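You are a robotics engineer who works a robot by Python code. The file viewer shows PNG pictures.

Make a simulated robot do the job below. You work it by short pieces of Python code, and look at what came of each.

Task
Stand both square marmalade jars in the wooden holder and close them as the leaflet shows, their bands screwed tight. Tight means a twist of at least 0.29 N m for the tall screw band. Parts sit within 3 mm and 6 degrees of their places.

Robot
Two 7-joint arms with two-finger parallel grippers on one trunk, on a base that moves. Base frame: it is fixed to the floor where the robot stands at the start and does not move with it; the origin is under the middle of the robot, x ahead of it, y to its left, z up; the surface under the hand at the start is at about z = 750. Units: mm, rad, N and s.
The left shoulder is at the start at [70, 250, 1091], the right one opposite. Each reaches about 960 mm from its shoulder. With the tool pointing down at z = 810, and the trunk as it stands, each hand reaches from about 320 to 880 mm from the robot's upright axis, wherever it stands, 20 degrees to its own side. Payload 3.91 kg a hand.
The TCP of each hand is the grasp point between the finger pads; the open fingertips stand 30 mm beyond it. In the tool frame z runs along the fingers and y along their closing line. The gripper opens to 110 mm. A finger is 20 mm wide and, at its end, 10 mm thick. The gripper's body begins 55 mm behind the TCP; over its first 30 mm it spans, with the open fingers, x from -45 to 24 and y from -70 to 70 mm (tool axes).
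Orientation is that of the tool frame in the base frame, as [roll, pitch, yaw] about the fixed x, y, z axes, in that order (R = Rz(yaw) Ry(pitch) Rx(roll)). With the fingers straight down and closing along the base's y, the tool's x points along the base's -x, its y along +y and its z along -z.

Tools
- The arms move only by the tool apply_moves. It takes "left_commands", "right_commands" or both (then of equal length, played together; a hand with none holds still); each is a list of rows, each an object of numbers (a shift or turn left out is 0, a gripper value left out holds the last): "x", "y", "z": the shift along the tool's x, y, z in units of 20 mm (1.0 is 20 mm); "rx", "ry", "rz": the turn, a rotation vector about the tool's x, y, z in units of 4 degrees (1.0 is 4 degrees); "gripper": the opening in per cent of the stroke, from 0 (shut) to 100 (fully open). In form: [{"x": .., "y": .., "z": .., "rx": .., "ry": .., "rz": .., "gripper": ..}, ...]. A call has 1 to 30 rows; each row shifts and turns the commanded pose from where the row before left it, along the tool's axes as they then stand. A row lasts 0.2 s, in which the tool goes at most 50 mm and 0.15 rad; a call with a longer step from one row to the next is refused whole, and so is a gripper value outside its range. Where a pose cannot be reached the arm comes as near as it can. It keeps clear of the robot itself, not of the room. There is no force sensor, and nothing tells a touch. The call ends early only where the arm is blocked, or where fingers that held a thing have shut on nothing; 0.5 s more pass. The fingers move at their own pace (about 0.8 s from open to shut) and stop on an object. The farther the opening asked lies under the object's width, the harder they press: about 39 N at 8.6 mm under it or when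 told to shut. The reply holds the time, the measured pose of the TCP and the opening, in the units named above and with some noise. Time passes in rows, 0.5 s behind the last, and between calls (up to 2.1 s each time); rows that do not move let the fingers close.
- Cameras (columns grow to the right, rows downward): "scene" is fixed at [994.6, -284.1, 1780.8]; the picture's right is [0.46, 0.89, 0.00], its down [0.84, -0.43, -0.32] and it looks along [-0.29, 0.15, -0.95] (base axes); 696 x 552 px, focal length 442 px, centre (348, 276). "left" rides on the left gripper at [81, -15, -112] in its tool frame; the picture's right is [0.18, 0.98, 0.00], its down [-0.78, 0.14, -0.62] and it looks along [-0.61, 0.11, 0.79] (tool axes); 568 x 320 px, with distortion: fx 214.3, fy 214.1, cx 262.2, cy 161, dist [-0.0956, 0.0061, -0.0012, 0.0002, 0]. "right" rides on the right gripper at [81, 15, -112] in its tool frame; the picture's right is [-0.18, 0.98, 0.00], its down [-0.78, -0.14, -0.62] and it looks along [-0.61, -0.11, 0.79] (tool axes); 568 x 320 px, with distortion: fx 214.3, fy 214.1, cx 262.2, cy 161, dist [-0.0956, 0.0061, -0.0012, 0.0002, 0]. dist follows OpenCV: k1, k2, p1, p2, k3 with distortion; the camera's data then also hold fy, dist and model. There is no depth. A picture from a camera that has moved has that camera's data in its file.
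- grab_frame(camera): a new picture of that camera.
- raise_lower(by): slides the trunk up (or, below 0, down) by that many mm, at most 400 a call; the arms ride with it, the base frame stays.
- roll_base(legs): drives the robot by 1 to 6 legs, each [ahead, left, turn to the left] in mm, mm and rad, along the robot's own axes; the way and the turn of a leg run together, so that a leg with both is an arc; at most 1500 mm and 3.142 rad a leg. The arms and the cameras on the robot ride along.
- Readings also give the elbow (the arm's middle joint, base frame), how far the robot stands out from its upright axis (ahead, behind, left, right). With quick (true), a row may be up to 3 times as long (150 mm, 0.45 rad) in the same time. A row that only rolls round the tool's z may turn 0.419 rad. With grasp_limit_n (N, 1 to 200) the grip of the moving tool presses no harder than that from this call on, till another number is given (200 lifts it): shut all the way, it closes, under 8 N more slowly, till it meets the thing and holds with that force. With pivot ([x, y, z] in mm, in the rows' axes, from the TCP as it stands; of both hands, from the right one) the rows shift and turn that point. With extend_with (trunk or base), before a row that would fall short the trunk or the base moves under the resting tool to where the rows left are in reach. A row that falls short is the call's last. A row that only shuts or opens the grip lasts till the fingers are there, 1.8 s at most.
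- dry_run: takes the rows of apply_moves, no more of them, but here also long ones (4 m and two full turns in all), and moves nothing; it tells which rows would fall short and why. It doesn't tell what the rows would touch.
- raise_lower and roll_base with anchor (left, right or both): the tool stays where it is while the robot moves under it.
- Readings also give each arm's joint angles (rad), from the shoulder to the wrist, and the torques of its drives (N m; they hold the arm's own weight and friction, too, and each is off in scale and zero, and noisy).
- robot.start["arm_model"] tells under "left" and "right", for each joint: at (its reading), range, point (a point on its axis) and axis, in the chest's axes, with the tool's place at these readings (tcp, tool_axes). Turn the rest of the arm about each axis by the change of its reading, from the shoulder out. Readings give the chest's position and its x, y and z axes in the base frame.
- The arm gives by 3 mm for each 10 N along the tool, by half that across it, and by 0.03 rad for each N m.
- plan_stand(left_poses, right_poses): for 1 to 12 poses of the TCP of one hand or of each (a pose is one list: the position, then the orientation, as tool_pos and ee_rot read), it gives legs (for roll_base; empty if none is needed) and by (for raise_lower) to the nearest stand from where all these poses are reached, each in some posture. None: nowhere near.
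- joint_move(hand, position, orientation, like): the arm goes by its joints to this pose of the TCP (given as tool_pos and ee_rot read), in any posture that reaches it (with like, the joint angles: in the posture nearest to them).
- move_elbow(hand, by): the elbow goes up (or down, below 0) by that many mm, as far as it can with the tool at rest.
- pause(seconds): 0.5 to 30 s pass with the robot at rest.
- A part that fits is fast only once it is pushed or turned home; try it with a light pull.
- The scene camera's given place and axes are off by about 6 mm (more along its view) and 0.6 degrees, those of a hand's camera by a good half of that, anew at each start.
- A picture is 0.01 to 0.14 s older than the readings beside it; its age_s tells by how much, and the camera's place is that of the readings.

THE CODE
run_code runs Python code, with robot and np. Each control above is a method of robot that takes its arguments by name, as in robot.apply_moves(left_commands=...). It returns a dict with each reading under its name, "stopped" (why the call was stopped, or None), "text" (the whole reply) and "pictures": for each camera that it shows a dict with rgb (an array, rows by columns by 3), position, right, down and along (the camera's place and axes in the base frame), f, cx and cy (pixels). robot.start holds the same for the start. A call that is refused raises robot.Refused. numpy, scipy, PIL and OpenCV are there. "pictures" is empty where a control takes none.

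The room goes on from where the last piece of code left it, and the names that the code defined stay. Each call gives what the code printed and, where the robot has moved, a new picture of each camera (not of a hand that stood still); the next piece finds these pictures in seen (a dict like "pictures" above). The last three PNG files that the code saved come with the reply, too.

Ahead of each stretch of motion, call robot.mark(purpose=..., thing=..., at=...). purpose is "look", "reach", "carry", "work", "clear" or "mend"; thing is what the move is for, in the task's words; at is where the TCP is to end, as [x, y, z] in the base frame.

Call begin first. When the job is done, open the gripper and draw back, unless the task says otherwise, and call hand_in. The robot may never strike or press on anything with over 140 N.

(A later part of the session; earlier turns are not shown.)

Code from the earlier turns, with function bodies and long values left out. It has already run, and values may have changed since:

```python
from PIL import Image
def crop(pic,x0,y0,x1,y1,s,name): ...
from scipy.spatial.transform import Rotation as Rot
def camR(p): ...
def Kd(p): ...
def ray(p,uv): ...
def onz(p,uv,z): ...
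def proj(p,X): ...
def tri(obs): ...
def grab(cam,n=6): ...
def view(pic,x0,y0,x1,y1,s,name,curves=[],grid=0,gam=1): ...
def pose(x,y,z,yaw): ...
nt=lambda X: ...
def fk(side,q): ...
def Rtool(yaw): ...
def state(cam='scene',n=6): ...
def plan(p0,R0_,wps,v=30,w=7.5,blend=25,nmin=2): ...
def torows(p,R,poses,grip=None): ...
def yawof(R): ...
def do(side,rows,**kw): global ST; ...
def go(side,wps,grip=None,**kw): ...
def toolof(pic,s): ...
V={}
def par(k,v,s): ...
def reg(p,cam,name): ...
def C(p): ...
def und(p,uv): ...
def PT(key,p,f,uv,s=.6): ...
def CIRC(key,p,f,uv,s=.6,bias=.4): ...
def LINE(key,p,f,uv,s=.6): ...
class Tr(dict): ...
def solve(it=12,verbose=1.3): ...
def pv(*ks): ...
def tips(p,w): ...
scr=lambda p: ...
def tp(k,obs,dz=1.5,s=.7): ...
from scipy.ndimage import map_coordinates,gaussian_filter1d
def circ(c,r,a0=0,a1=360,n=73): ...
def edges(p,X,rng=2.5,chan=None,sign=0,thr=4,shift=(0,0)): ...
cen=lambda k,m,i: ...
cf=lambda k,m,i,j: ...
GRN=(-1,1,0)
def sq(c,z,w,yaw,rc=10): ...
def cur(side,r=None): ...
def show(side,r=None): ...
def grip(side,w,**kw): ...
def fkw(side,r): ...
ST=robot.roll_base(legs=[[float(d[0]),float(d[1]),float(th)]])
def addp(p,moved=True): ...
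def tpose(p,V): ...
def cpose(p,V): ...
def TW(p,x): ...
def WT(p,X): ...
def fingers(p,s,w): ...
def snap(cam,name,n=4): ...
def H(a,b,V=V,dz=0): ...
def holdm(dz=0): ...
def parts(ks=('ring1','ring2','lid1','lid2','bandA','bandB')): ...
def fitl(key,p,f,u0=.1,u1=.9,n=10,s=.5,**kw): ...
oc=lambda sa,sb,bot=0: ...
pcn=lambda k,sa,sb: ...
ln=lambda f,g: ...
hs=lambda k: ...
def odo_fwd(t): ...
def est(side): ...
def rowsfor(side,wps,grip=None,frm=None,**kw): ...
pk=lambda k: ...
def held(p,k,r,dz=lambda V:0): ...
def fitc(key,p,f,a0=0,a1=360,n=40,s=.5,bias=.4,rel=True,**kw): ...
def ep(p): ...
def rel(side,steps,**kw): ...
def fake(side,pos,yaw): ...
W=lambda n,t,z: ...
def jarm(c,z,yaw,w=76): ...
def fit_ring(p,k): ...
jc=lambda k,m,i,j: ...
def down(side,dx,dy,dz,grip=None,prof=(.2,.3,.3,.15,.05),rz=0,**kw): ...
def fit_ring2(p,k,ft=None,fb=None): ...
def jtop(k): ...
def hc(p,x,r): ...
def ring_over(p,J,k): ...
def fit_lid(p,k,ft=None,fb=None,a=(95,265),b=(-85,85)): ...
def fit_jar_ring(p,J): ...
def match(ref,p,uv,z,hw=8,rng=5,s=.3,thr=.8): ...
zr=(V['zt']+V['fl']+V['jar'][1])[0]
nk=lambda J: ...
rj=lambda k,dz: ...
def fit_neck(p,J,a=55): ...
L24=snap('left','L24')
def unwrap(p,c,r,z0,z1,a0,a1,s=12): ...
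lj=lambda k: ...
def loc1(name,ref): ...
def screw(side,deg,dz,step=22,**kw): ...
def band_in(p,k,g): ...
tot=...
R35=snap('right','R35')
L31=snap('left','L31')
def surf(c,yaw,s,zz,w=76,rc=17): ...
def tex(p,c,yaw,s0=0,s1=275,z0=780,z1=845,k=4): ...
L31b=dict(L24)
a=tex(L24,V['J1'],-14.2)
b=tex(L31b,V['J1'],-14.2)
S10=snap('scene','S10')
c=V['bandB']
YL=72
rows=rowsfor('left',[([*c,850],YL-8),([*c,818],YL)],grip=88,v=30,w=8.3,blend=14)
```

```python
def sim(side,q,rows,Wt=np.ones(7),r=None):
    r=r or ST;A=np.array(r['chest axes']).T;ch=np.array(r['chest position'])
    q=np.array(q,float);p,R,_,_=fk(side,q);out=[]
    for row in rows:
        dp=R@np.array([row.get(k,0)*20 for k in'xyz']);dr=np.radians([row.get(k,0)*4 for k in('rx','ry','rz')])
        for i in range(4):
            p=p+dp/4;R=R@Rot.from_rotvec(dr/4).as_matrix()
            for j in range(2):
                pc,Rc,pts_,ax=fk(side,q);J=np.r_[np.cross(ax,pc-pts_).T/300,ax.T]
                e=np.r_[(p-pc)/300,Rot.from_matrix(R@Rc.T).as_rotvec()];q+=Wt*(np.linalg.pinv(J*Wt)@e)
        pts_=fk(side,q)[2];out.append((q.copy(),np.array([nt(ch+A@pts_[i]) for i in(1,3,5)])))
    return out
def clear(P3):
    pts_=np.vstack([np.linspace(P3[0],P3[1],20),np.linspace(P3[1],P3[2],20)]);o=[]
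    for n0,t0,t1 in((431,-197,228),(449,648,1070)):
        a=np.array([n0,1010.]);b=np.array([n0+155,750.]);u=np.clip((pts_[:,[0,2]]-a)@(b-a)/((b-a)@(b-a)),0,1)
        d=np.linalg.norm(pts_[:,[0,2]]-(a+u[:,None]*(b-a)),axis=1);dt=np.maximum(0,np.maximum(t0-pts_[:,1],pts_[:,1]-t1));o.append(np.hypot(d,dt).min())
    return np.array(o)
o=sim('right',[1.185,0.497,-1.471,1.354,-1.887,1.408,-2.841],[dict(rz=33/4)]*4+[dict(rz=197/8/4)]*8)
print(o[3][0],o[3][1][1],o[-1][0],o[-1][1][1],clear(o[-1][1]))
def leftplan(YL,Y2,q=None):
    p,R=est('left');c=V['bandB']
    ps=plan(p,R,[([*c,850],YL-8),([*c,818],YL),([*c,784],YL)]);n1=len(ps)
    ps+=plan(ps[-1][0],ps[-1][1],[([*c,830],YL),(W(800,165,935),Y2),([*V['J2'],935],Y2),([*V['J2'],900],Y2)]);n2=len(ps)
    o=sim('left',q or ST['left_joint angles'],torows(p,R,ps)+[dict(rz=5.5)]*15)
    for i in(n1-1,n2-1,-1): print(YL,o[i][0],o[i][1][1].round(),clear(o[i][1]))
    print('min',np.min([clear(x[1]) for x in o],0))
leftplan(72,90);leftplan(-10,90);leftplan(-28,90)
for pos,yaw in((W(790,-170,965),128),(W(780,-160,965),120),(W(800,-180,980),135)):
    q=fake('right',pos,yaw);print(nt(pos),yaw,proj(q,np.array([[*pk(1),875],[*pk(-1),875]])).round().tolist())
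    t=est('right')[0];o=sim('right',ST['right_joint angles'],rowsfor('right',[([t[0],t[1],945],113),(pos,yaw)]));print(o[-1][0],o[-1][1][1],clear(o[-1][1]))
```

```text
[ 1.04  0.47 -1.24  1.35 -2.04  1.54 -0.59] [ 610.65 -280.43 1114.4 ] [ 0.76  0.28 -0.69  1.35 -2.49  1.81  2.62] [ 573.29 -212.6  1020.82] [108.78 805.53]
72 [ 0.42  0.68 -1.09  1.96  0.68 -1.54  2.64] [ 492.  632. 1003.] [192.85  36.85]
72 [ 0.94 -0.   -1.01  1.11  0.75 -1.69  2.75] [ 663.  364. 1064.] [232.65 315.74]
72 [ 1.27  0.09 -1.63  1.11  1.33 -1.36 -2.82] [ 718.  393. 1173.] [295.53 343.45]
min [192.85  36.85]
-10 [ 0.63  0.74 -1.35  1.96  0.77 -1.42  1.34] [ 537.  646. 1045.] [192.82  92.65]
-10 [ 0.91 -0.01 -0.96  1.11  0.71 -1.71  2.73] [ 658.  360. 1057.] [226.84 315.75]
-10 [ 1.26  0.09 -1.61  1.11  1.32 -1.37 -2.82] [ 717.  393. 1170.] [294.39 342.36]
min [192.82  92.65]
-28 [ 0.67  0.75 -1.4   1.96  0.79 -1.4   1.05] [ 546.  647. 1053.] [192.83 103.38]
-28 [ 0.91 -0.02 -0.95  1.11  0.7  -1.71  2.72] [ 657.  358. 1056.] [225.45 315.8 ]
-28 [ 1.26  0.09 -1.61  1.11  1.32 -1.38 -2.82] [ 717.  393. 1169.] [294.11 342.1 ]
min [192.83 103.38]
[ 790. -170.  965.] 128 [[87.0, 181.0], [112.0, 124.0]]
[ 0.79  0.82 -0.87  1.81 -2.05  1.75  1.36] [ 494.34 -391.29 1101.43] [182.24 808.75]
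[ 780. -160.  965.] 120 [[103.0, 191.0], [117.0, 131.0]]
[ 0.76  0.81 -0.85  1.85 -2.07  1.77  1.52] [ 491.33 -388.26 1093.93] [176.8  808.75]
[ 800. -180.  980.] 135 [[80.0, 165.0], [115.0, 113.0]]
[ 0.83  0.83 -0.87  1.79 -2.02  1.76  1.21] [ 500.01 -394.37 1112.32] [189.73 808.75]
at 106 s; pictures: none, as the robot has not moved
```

```python
wr=W(790,-175,970)
robot.mark(purpose='clear',thing='screw band',at=wr.tolist())
grip('right',92);R36=snap('right','R36')
t=est('right')[0]
go('right',[([t[0],t[1],945],112.5),(wr,128)],v=32,blend=14)
R37=snap('right','R37');L32=snap('left','L32');S11=snap('scene','S11')
robot.mark(purpose='reach',thing='second screw band',at=[*map(float,V['bandB']),784])
ST=robot.move_elbow(hand='left',by=80);show('left')
for y in(10,30,50): leftplan(y,90)
view(C(R37),30,70,190,230,7,'a.png');view(C(L32),0,160,160,290,8,'b.png');view(C(S11),285,310,430,405,8,'c.png')
```

```text
right t 107.0 stop None pos [ 857.76 -261.55  889.82] read [859.1, -262.6, 891.0] yaw 112.4 tilt [-0.19 -0.24] w 92.2 elbow nt [ 591. -257. 1061.] 
   q [0.883, 0.4, -0.977, 1.344, -2.248, 1.662, 1.587] tau [24.17, 1.18, 7.24, 5.79, 0.04, -0.05, -0.02] chest z 1291.4
right t 110.1 stop None pos [ 721.97 -362.78  968.96] read [721.5, -361.4, 969.5] yaw 127.8 tilt [ 0.3  -0.03] w 92.2 elbow nt [ 492. -395. 1107.] 
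   q [0.796, 0.834, -0.871, 1.82, -2.04, 1.742, 1.361] tau [19.5, 7.28, 8.47, 4.36, 0.09, 0.03, 0.03] chest z 1292.0
left t 111.1 stop None pos [789.48 109.49 931.68] read [789.7, 109.6, 930.2] yaw -28.1 tilt [0.44 0.04] w 92.0 elbow nt [ 631.  651. 1186.] 
   q [1.206, 0.777, -1.607, 2.018, 1.197, -1.424, 1.1] tau [17.99, 2.78, 9.32, 3.65, 0.07, -0.12, -0.06] chest z 1291.7
10 [ 0.88  0.75 -1.66  1.96  0.86 -1.28  1.83] [ 588.  646. 1096.] [193.98 157.16]
10 [ 1.09  0.07 -1.3   1.11  1.04 -1.55  2.86] [ 694.  388. 1112.] [268.22 323.28]
10 [ 1.32  0.08 -1.72  1.1   1.42 -1.31 -2.81] [ 724.  391. 1192.] [302.17 349.75]
min [193.98 157.16]
30 [ 0.84  0.75 -1.61  1.96  0.85 -1.3   2.16] [ 580.  647. 1088.] [193.99 147.29]
30 [ 1.09  0.07 -1.31  1.11  1.05 -1.54  2.87] [ 695.  389. 1113.] [268.93 323.62]
30 [ 1.33  0.08 -1.72  1.1   1.42 -1.31 -2.81] [ 724.  391. 1192.] [302.3 349.9]
min [193.99 147.29]
50 [ 0.8   0.75 -1.56  1.96  0.84 -1.32  2.49] [ 572.  648. 1080.] [193.99 137.26]
50 [ 1.1   0.07 -1.32  1.11  1.05 -1.54  2.87] [ 695.  389. 1115.] [269.65 323.96]
50 [ 1.33  0.08 -1.73  1.1   1.43 -1.31 -2.81] [ 724.  391. 1193.] [302.44 350.06]
min [193.99 137.26]
at 111 s; pictures: scene, right, a.png, b.png, c.png
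```

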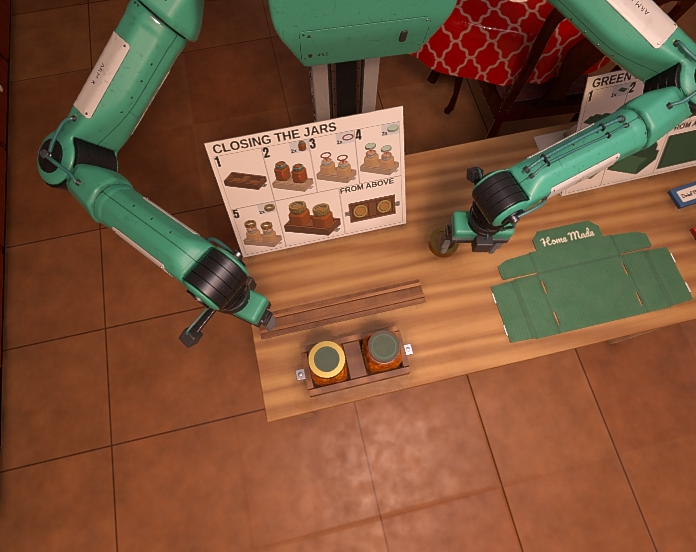

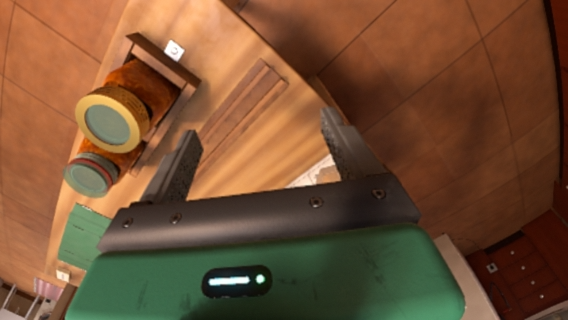

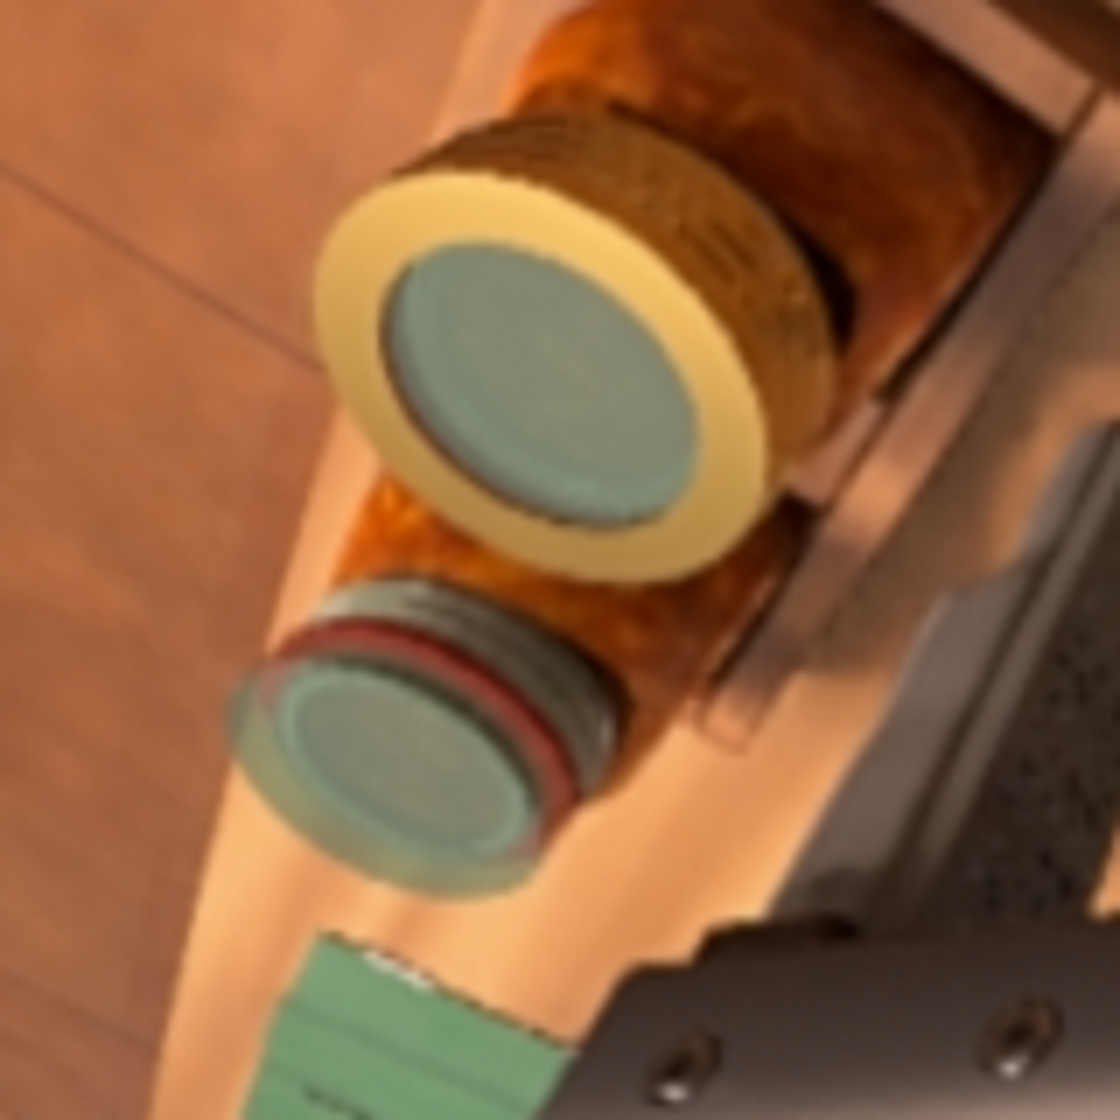

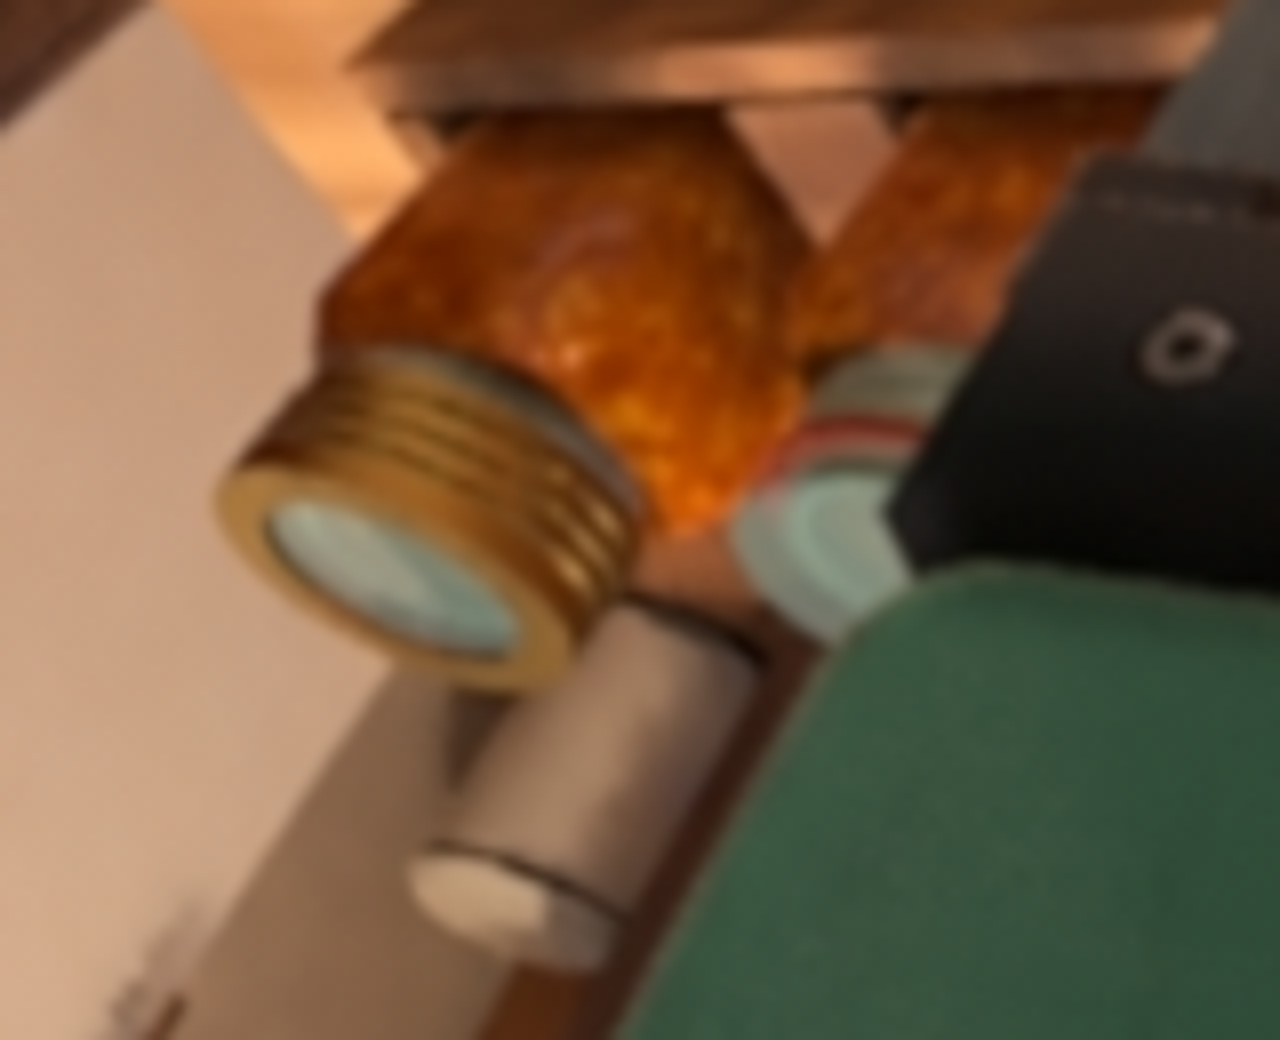

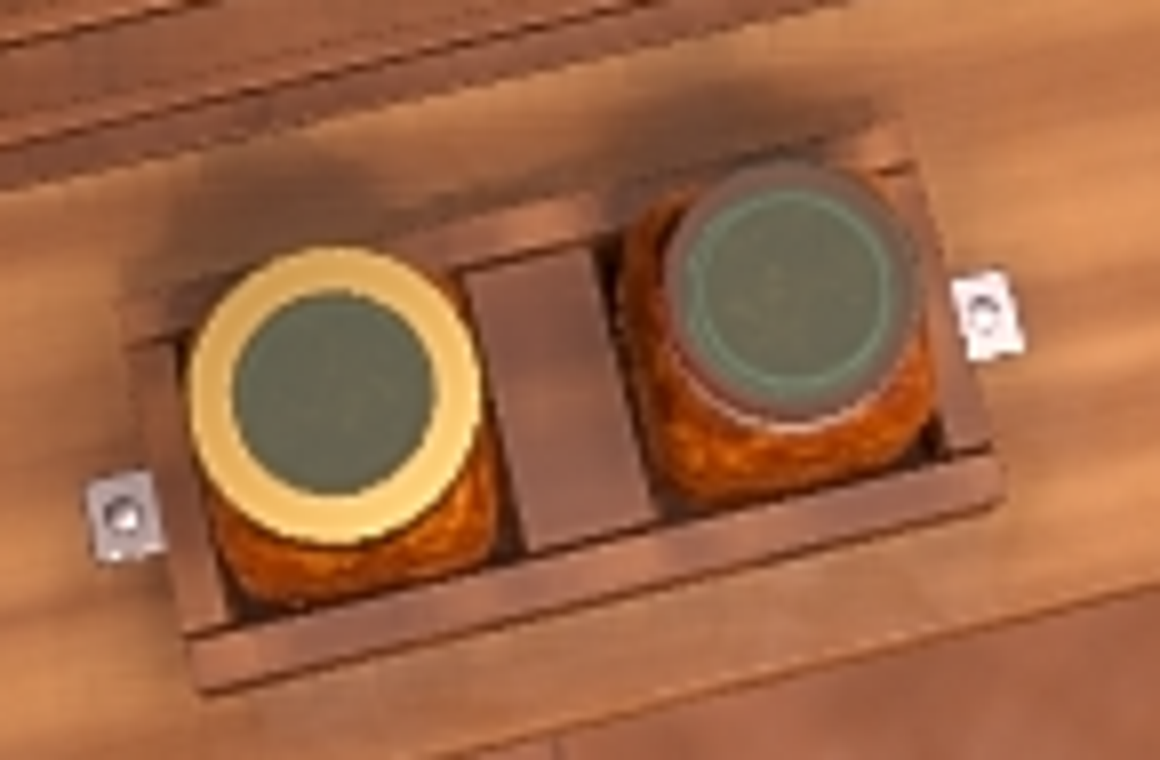

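```python
c=V['bandB'];YL=20
go('left',[([*c,850],YL-3),([*c,818],YL)],grip=86,v=30,w=8,blend=14)
L33=snap('left','L33')
for it in range(2):
    fitc('bandBo',L33,cf('bandB','band',0,2),60,300,bias=1.5,rng=4);fitc('bandBi',L33,cf('bandB','band',1,2),bias=1.5,rng=4);solve(verbose=2)
d=WT(L33,cen('bandB','band',2)(V));print(d)
view(C(L33),190,40,340,190,6,'b.png',ep(L33),gam=.8)
assert abs(d[:2]).max()<4 and 39<d[2]<49 and ST['left_elbow'][2]>1075
down('left',d[0]*.9,d[1]*.9,d[2]-10.3)
L34=snap('left','L34')
for it in range(2):
    fitc('bandBo',L34,cf('bandB','band',0,2),60,300,bias=1.5,rng=3.5);fitc('bandBi',L34,cf('bandB','band',1,2),bias=1.5,rng=3.5);solve(verbose=2)
h=WT(L34,cen('bandB','band',2)(V));print(h)
view(C(L34),180,70,340,210,7,'a.png',ep(L34),gam=.8)
```

```text
left t 113.3 stop None pos [713.26 132.03 818.33] read [714.8, 131.0, 819.1] yaw 20.3 tilt [-0.42  0.2 ] w 84.6 elbow nt [ 587.  652. 1105.] 
   q [0.899, 0.773, -1.616, 2.032, 0.904, -1.349, 2.014] tau [15.02, 3.8, 7.79, 5.98, -0.13, -0.15, -0.04] chest z 1291.5
bad {}
bad {}
[-2.13  0.25 44.39]
left t 114.6 stop None pos [716.8  132.44 783.92] read [717.6, 130.8, 783.6] yaw 20.2 tilt [-0.37  0.25] w 84.6 elbow nt [ 586.  647. 1093.] 
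   q [0.867, 0.752, -1.642, 1.957, 0.867, -1.288, 1.995] tau [14.57, 4.13, 7.36, 5.98, -0.05, 0.09, -0.05] chest z 1291.8
bad {}
bad {}
[1.26 0.39 9.71]
at 115 s; pictures: scene, left, b.png, a.png
```

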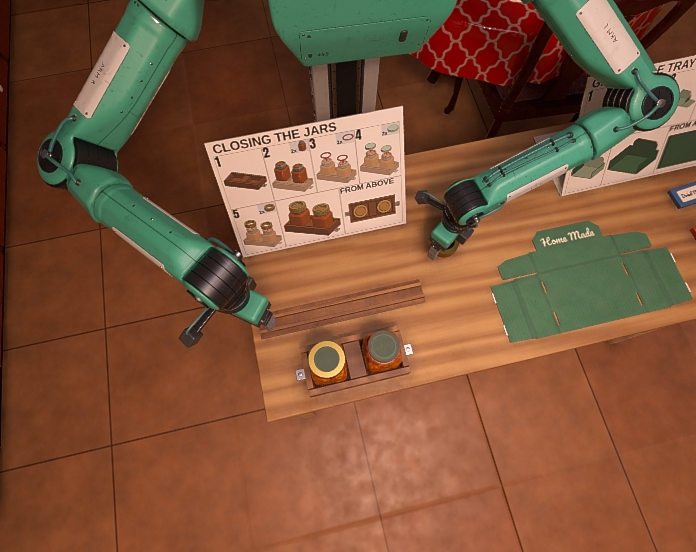

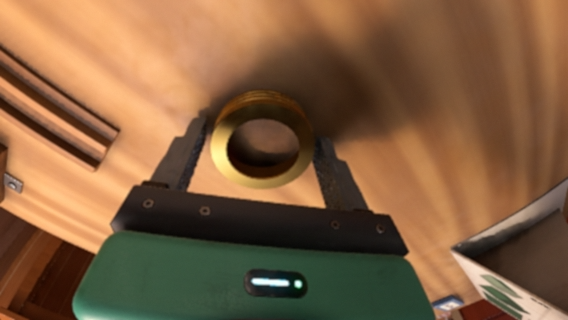

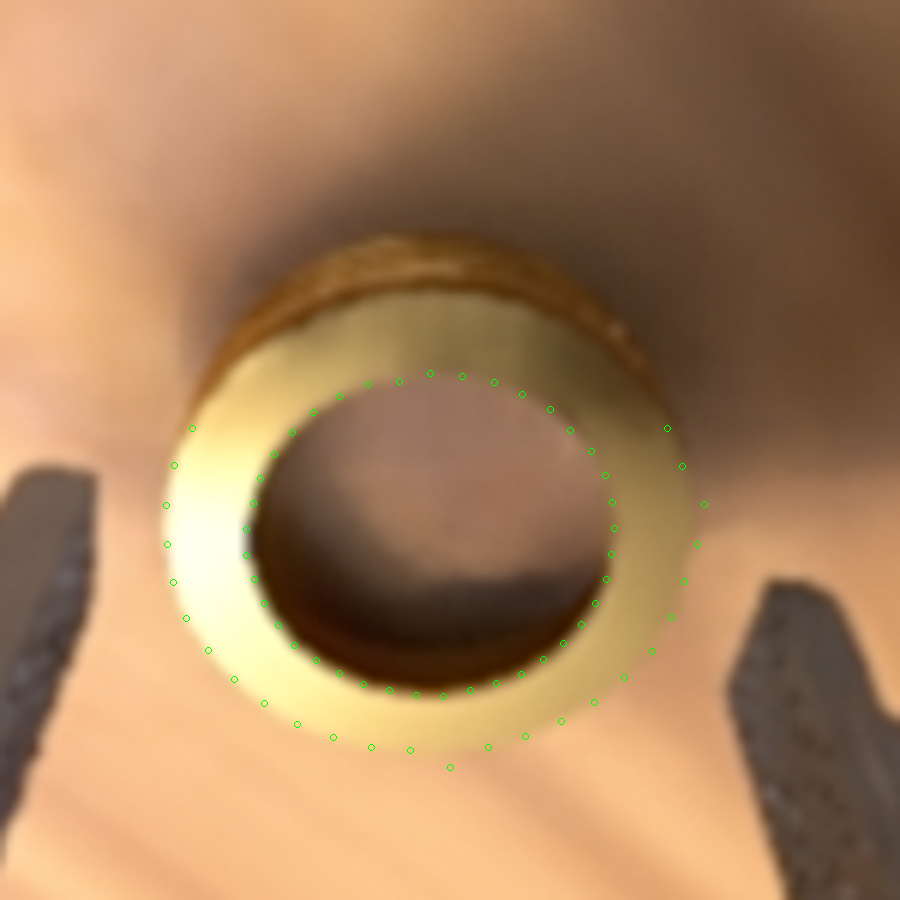

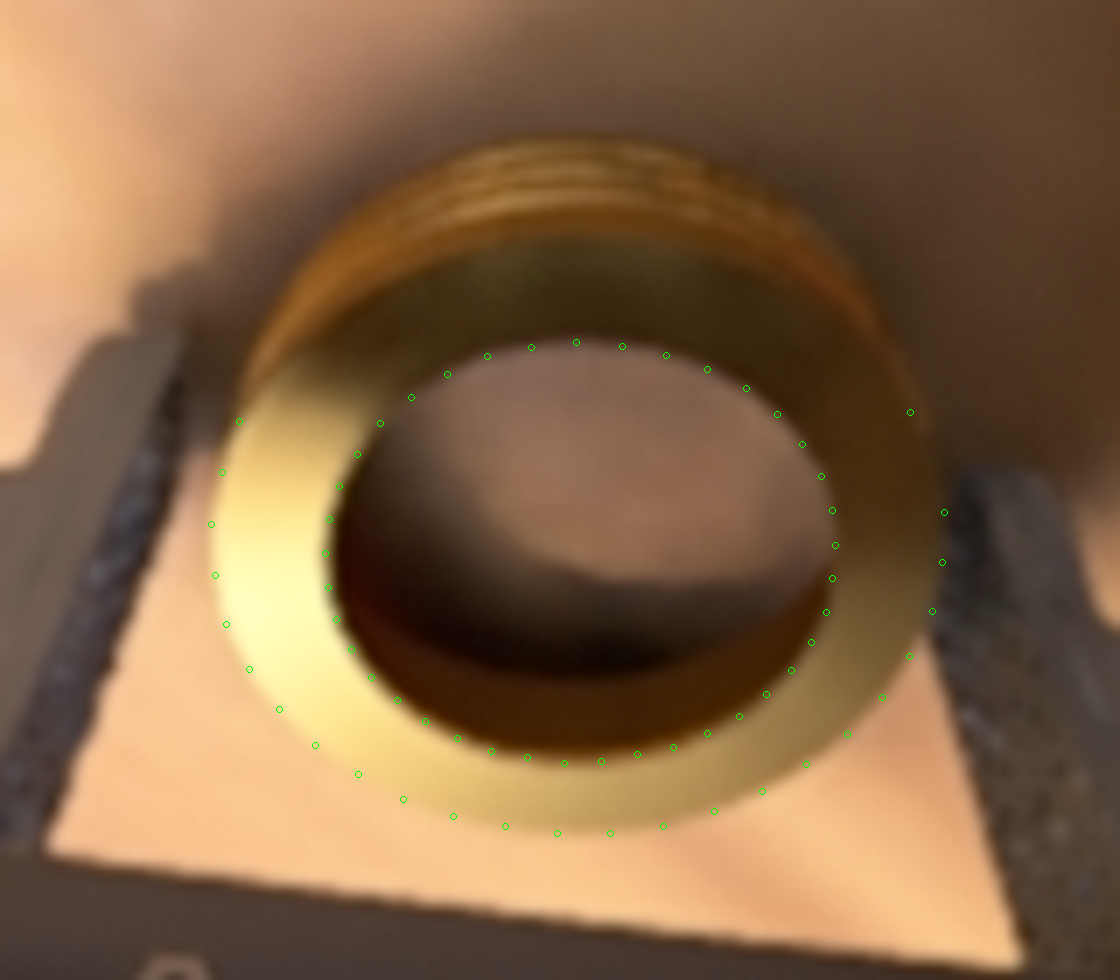

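```python
grip('left',0,grasp_limit_n=14);assert 69<ST['left_gripper_width']<77
L35=snap('left','L35');h=band_in(L35,'bh2',h).copy()
Y2=86;c=V['J2']-Rtool(Y2).apply([h[0],0,0])[:2]
robot.mark(purpose='carry',thing='second screw band',at=[*map(float,c),900])
t=est('left')[0]
rows=rowsfor('left',[([t[0],t[1],830],YL),(W(800,165,935),Y2-15),([*c,935],Y2),([*c,921],Y2)],v=32,blend=14)
print(robot.dry_run(left_commands=rows)['text'],np.min([clear(x[1]) for x in sim('left',ST['left_joint angles'],rows)],0))
do('left',rows)
L36=snap('left','L36');R38=snap('right','R38');p=L36
for it in range(2):
    fitc('bho',p,held(p,'bh2',lambda V:V['band'][0]),110,250,bias=1.5,rng=3);fitc('bhi',p,held(p,'bh2',lambda V:V['band'][1]),[(-70,70),(120,240)],bias=1,rng=3)
    fit_neck(p,'J2',50);fitc('lj',p,lj('LJ2'),130,230,chan=GRN,sign=-1,rng=4,n=60)
    solve(verbose=1.7)
d=WT(p,jc('J2','jar',0,1)(V)[0]);h=V['bh2'];print('rim',d,'lid',WT(p,lj('LJ2')(V)[0]),'ring',WT(p,rj('RJ2',0)(V)[0]),'band',h)
view(C(p),170,10,350,205,6,'a.png',ep(p)+[hc(p,h+[0,0,25],34.5)]+holdm(),gam=.8,grid=10);view(C(R38),30,110,170,250,7,'b.png')
```

```text
left t 116.2 stop None pos [716.51 132.85 783.98] read [716.4, 131.4, 784.2] yaw 20.2 tilt [-0.24  0.23] w 72.6 elbow nt [ 584.  648. 1094.] 
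   q [0.866, 0.752, -1.642, 1.958, 0.862, -1.288, 1.997] tau [14.63, 3.8, 6.57, 5.53, 0.18, -0.09, -0.11] chest z 1291.8
bad {}
bad {}
bad {}
band in tool [ 0.95 -0.23  9.69] world [715.57 131.53 774.41]
every row is in reach [200.16 156.3 ]
left t 119.7 stop None pos [ 888.26 -144.08  921.69] read [889.3, -145.0, 920.8] yaw 85.9 tilt [ 0.03 -0.07] w 72.5 elbow nt [ 701.  397. 1123.] 
   q [1.124, 0.087, -1.311, 1.152, 1.075, -1.569, 2.817] tau [25.03, -3.13, 8.25, 5.1, -0.24, 0.08, 0.01] chest z 1290.9
bad {('R0', 'g4'): 1.9}
bad {('R0', 'g4'): 1.9}
rim [ 0.91 -0.17 54.19] lid [ 1.5  -0.35 41.04] ring [ 2.07  0.12 51.38] band [ 0.89 -0.28  9.7 ]
at 120 s; pictures: scene, left, a.png, b.png
```

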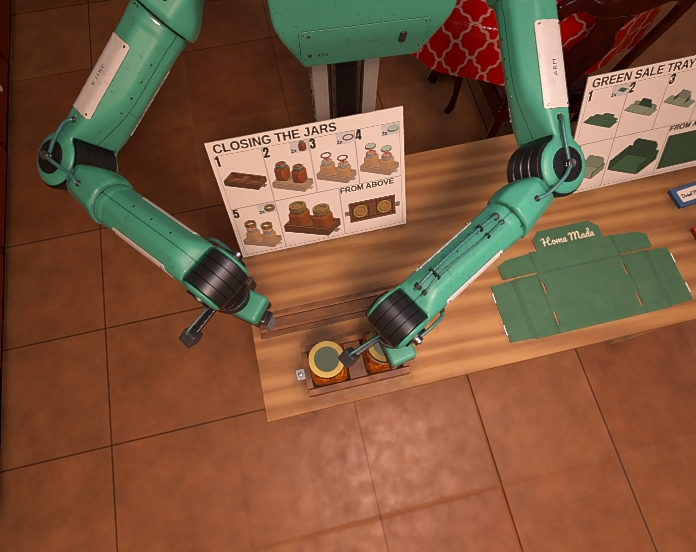

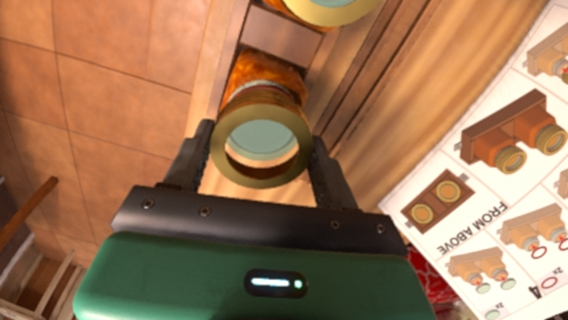

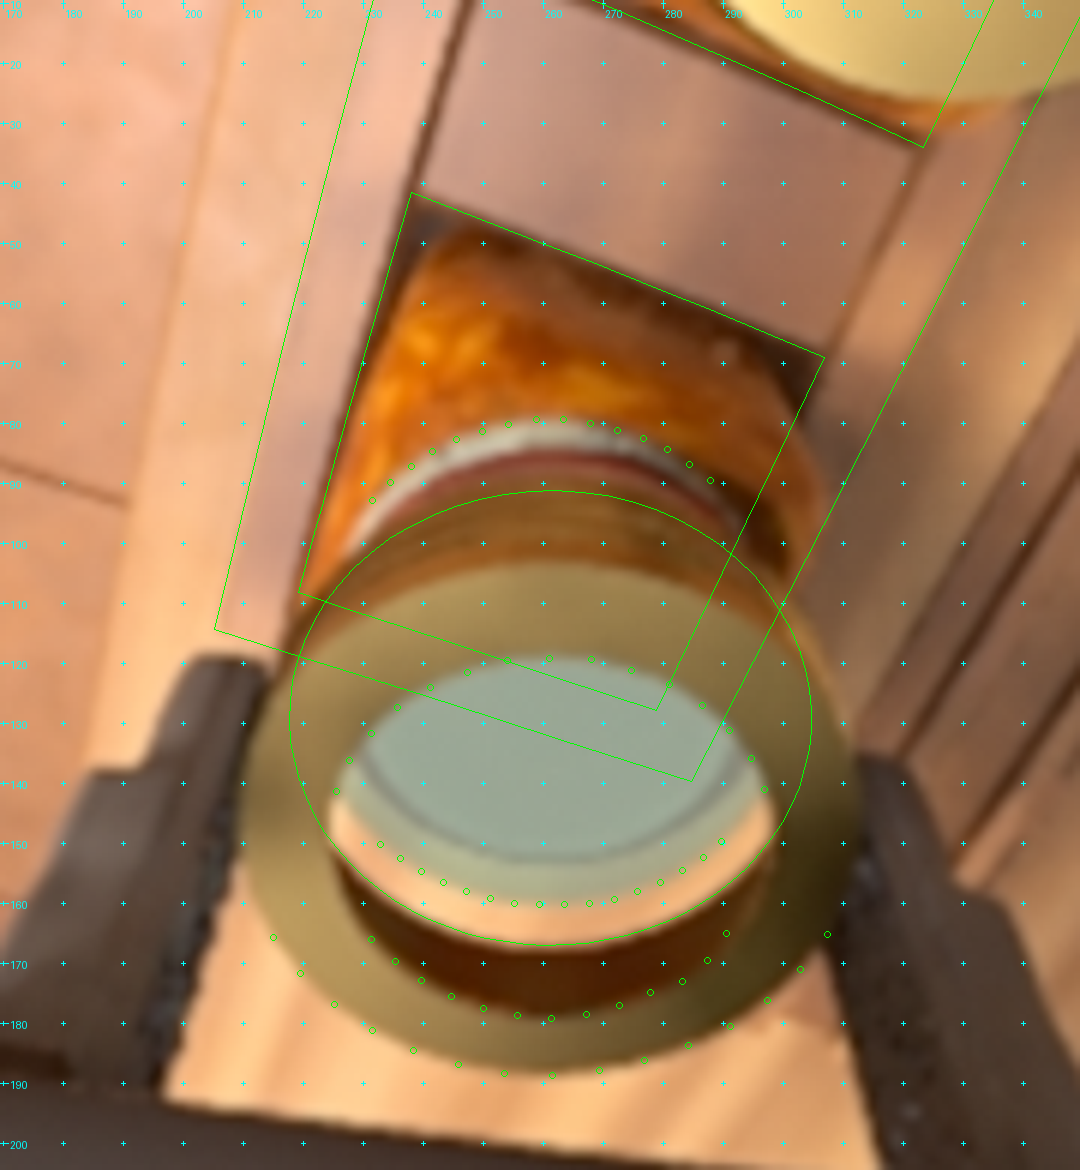

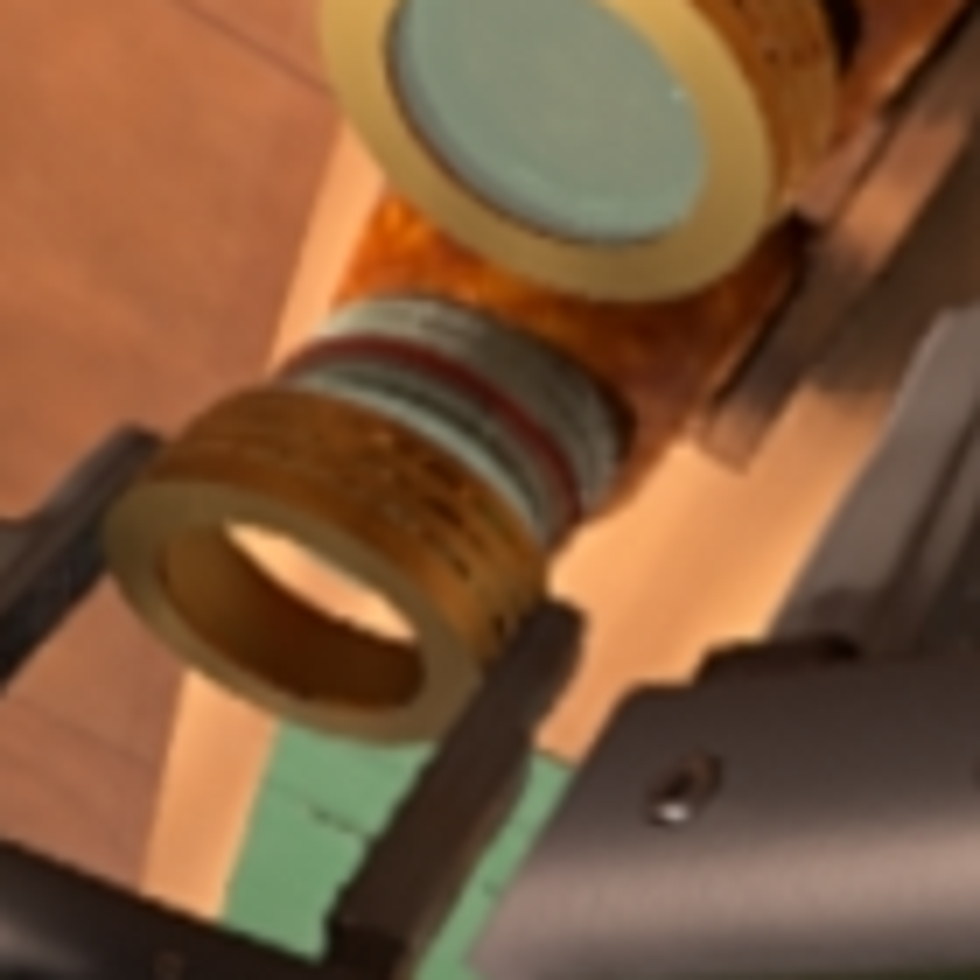

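```python
down('left',.45,.1,23,prof=(.08,.17,.2,.2,.15,.12,.08))
L37=snap('left','L37');R39=snap('right','R39')
for uv,zz,hw in[((238,42),784,7),((307,69),784,7),((243,68),828,7),((268,73),832,5)]: match(L36,L37,uv,zz,hw,s=.4)
hb=band_in(L37,'b37',V['bh2']);d=WT(L37,jc('J2','jar',0,1)(V)[0]);print('rim',d,'band top over rim',d[2]-hb[2])
view(C(L37),170,10,350,205,6,'a.png',gam=.8);view(C(R39),30,110,170,250,7,'b.png',[circ([*V['J2'],zr+24.3],36.5),circ([*V['J2'],zr+24.3],25.6)])
```

```text
left t 121.2 stop None pos [ 887.46 -144.6   901.11] read [888.9, -145.2, 900.7] yaw 85.9 tilt [-0.08  0.07] w 72.6 elbow nt [ 696.  394. 1113.] 
   q [1.1, 0.077, -1.318, 1.115, 1.058, -1.539, 2.798] tau [21.21, -4.59, 6.51, 4.49, -0.02, 0.63, -0.16] chest z 1292.1
match (238, 42) [ 0.  -0.3] 0.997
match (307, 69) [-0.14  0.62] 0.989
match (243, 68) [-0.38  0.3 ] 0.964
match (268, 73) [-0.46 -0.62] 0.971
bad {}
bad {}
bad {}
band in tool [ 1.52 -0.43 10.03] world [ 888.59 -146.31  890.84]
rim [ 0.78 -0.22 34.04] band top over rim 24.01129311754005
at 121 s; pictures: scene, left, a.png, b.png
```

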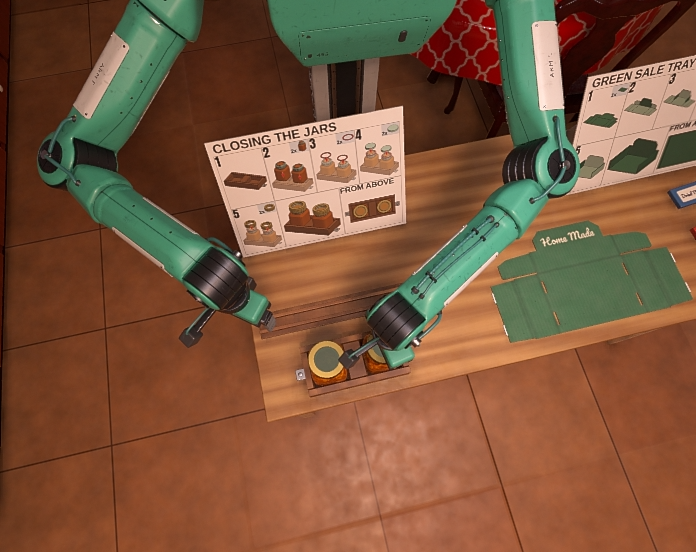

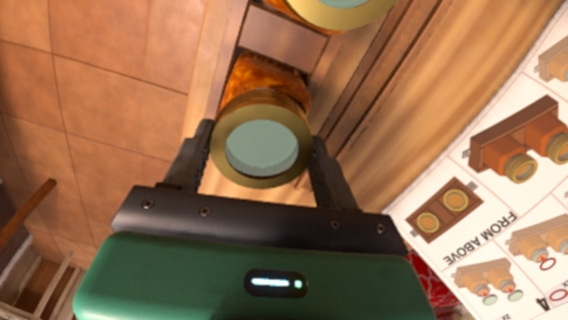

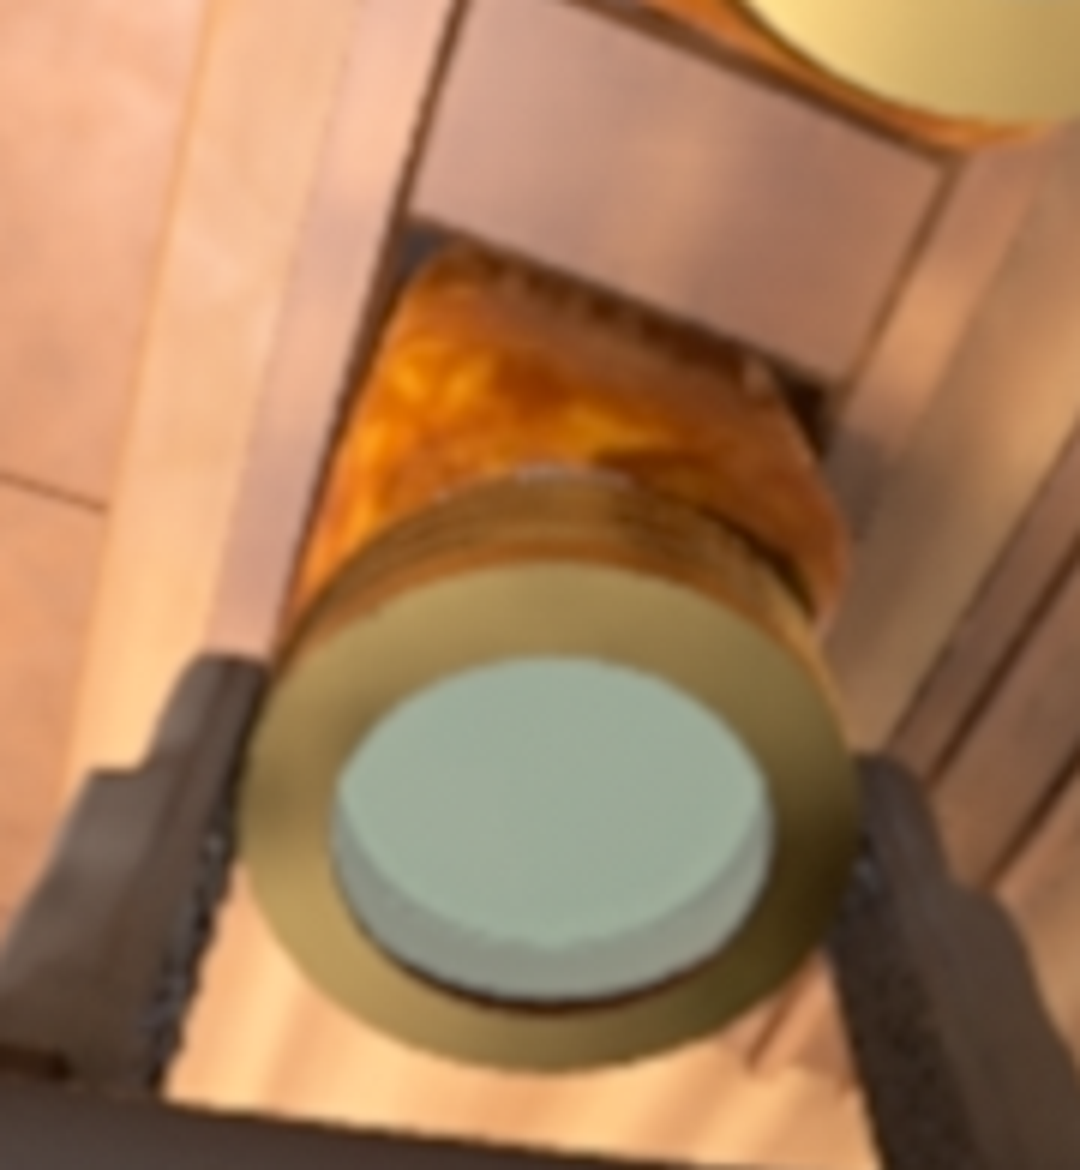

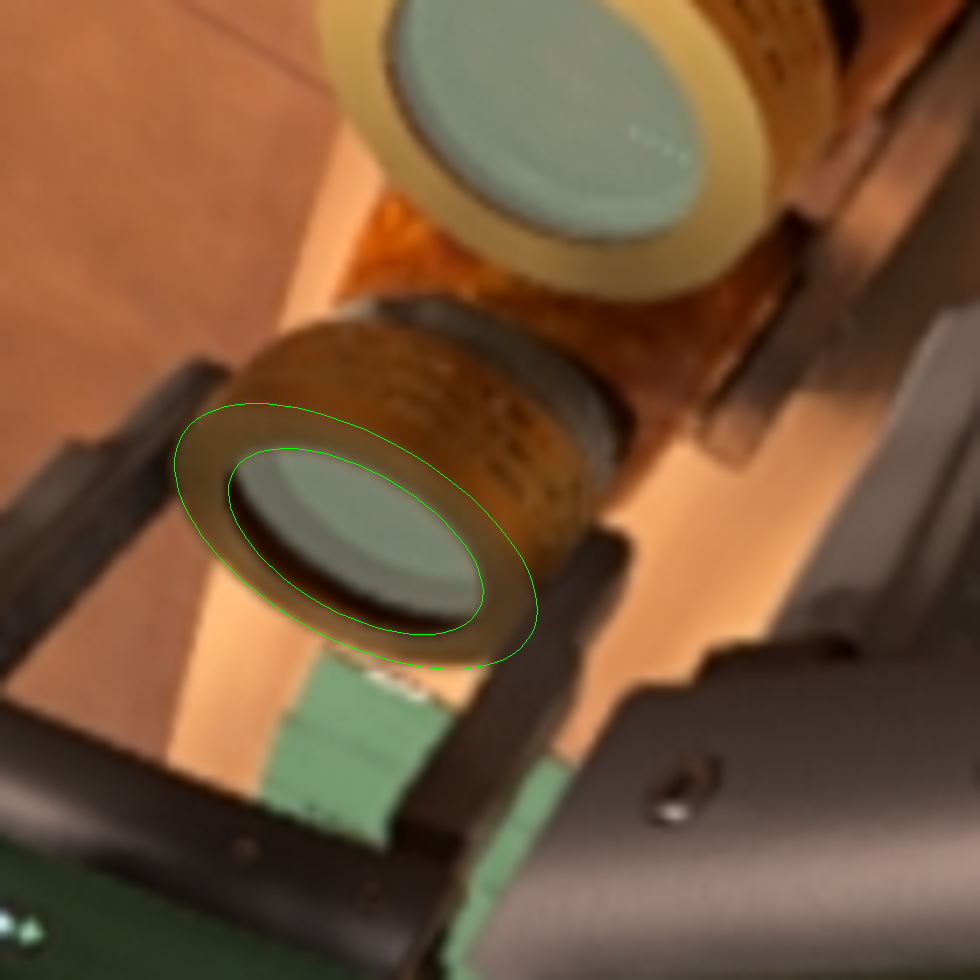

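```python
robot.mark(purpose='work',thing='second screw band',at=[*map(float,V['J2']),892])
screw('left',330,4.5,pivot=[1.0,-0.2,0.0])
L38=snap('left','L38');R40=snap('right','R40');band_in(L38,'b38',V['b37'])
view(C(L38),120,10,400,205,4.5,'a.png',holdm(),gam=.8);view(C(R40),30,110,170,250,7,'b.png',[circ([*V['J2'],zr+19.3],36.5),circ([*V['J2'],zr+19.3],25.6)])
```

```text
left t 124.7 stop None pos [ 889.08 -144.81  895.96] read [889.2, -145.6, 895.4] yaw 115.9 tilt [-0.16  0.1 ] w 72.5 elbow nt [ 723.  395. 1189.] 
   q [1.314, 0.084, -1.719, 1.105, 1.408, -1.306, -2.883] tau [22.56, -3.85, 8.48, 2.56, 0.35, 0.14, 0.01] chest z 1292.4
bad {}
bad {}
bad {}
band in tool [ 0.91 -0.18  9.73] world [ 889.97 -145.81  885.92]
at 125 s; pictures: scene, left, a.png, b.png
```

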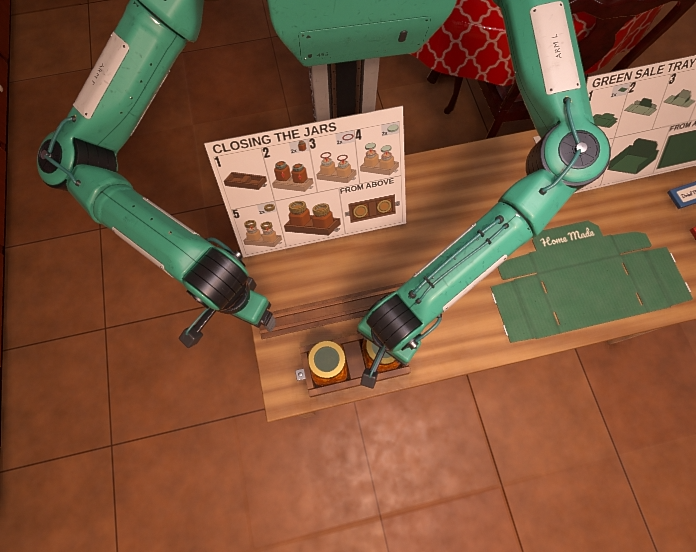

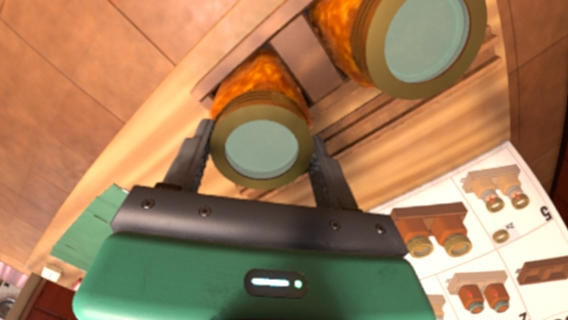

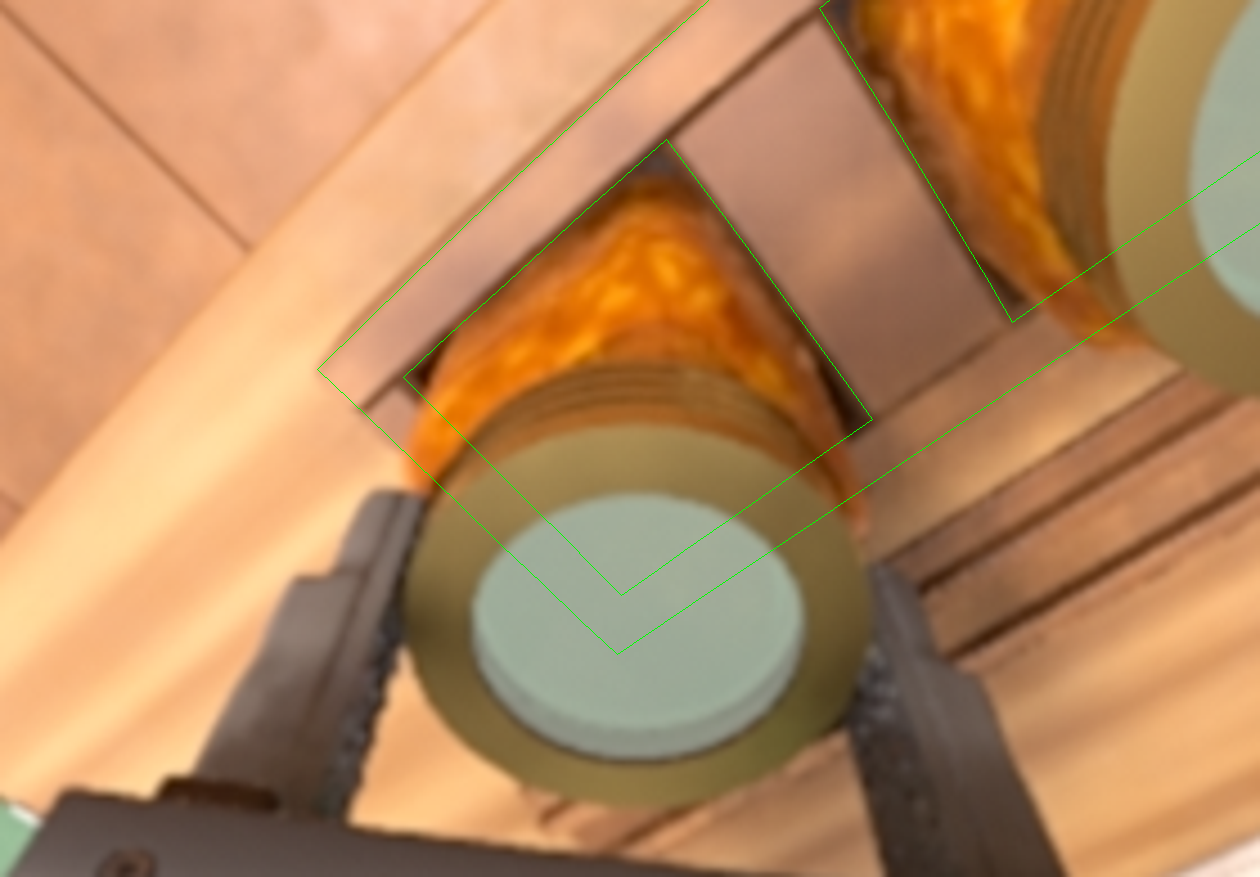

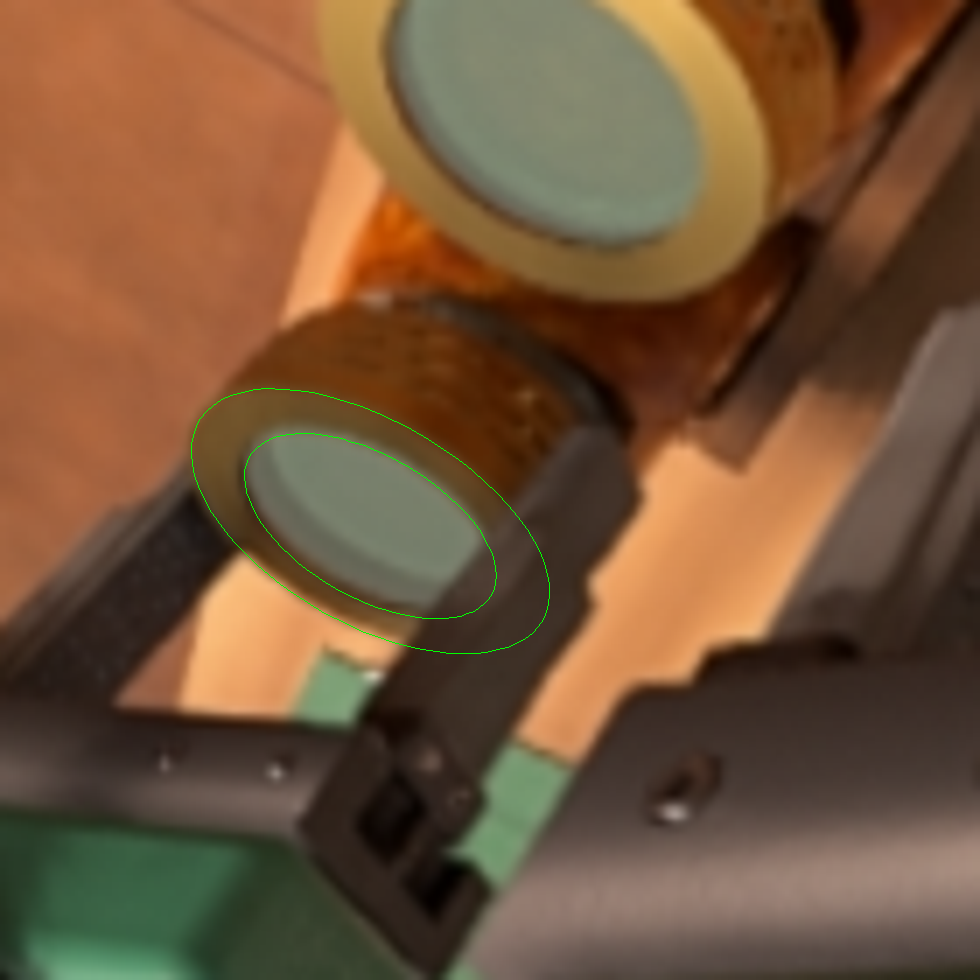

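```python
rows=[{'gripper':86/1.1}]+[dict(rz=-295/13/4,z=-1/13/20) for i in range(13)]
do('left',rows,pivot=[.7,0.,0.])
L39=snap('left','L39');hb=band_in(L39,'b39',[.9,0,8.8]);print(pk(1))
view(C(L39),120,10,400,205,4.5,'a.png',ep(L39),gam=.8)
```

```text
left t 128.2 stop None pos [ 887.44 -144.87  893.99] read [888.9, -145.9, 895.5] yaw 51.2 tilt [-0.06 -0.05] w 86.3 elbow nt [ 703.  394. 1125.] 
   q [1.138, 0.086, -1.4, 1.112, 1.126, -1.487, 2.215] tau [25.58, -3.35, 9.26, 4.32, -0.18, 0.03, -0.04] chest z 1290.8
bad {}
bad {}
bad {}
band in tool [ 0.03 -1.37  8.73] world [ 889.54 -146.16  886.07]
[ 889.14 -145.93]
at 128 s; pictures: scene, left, a.png
```

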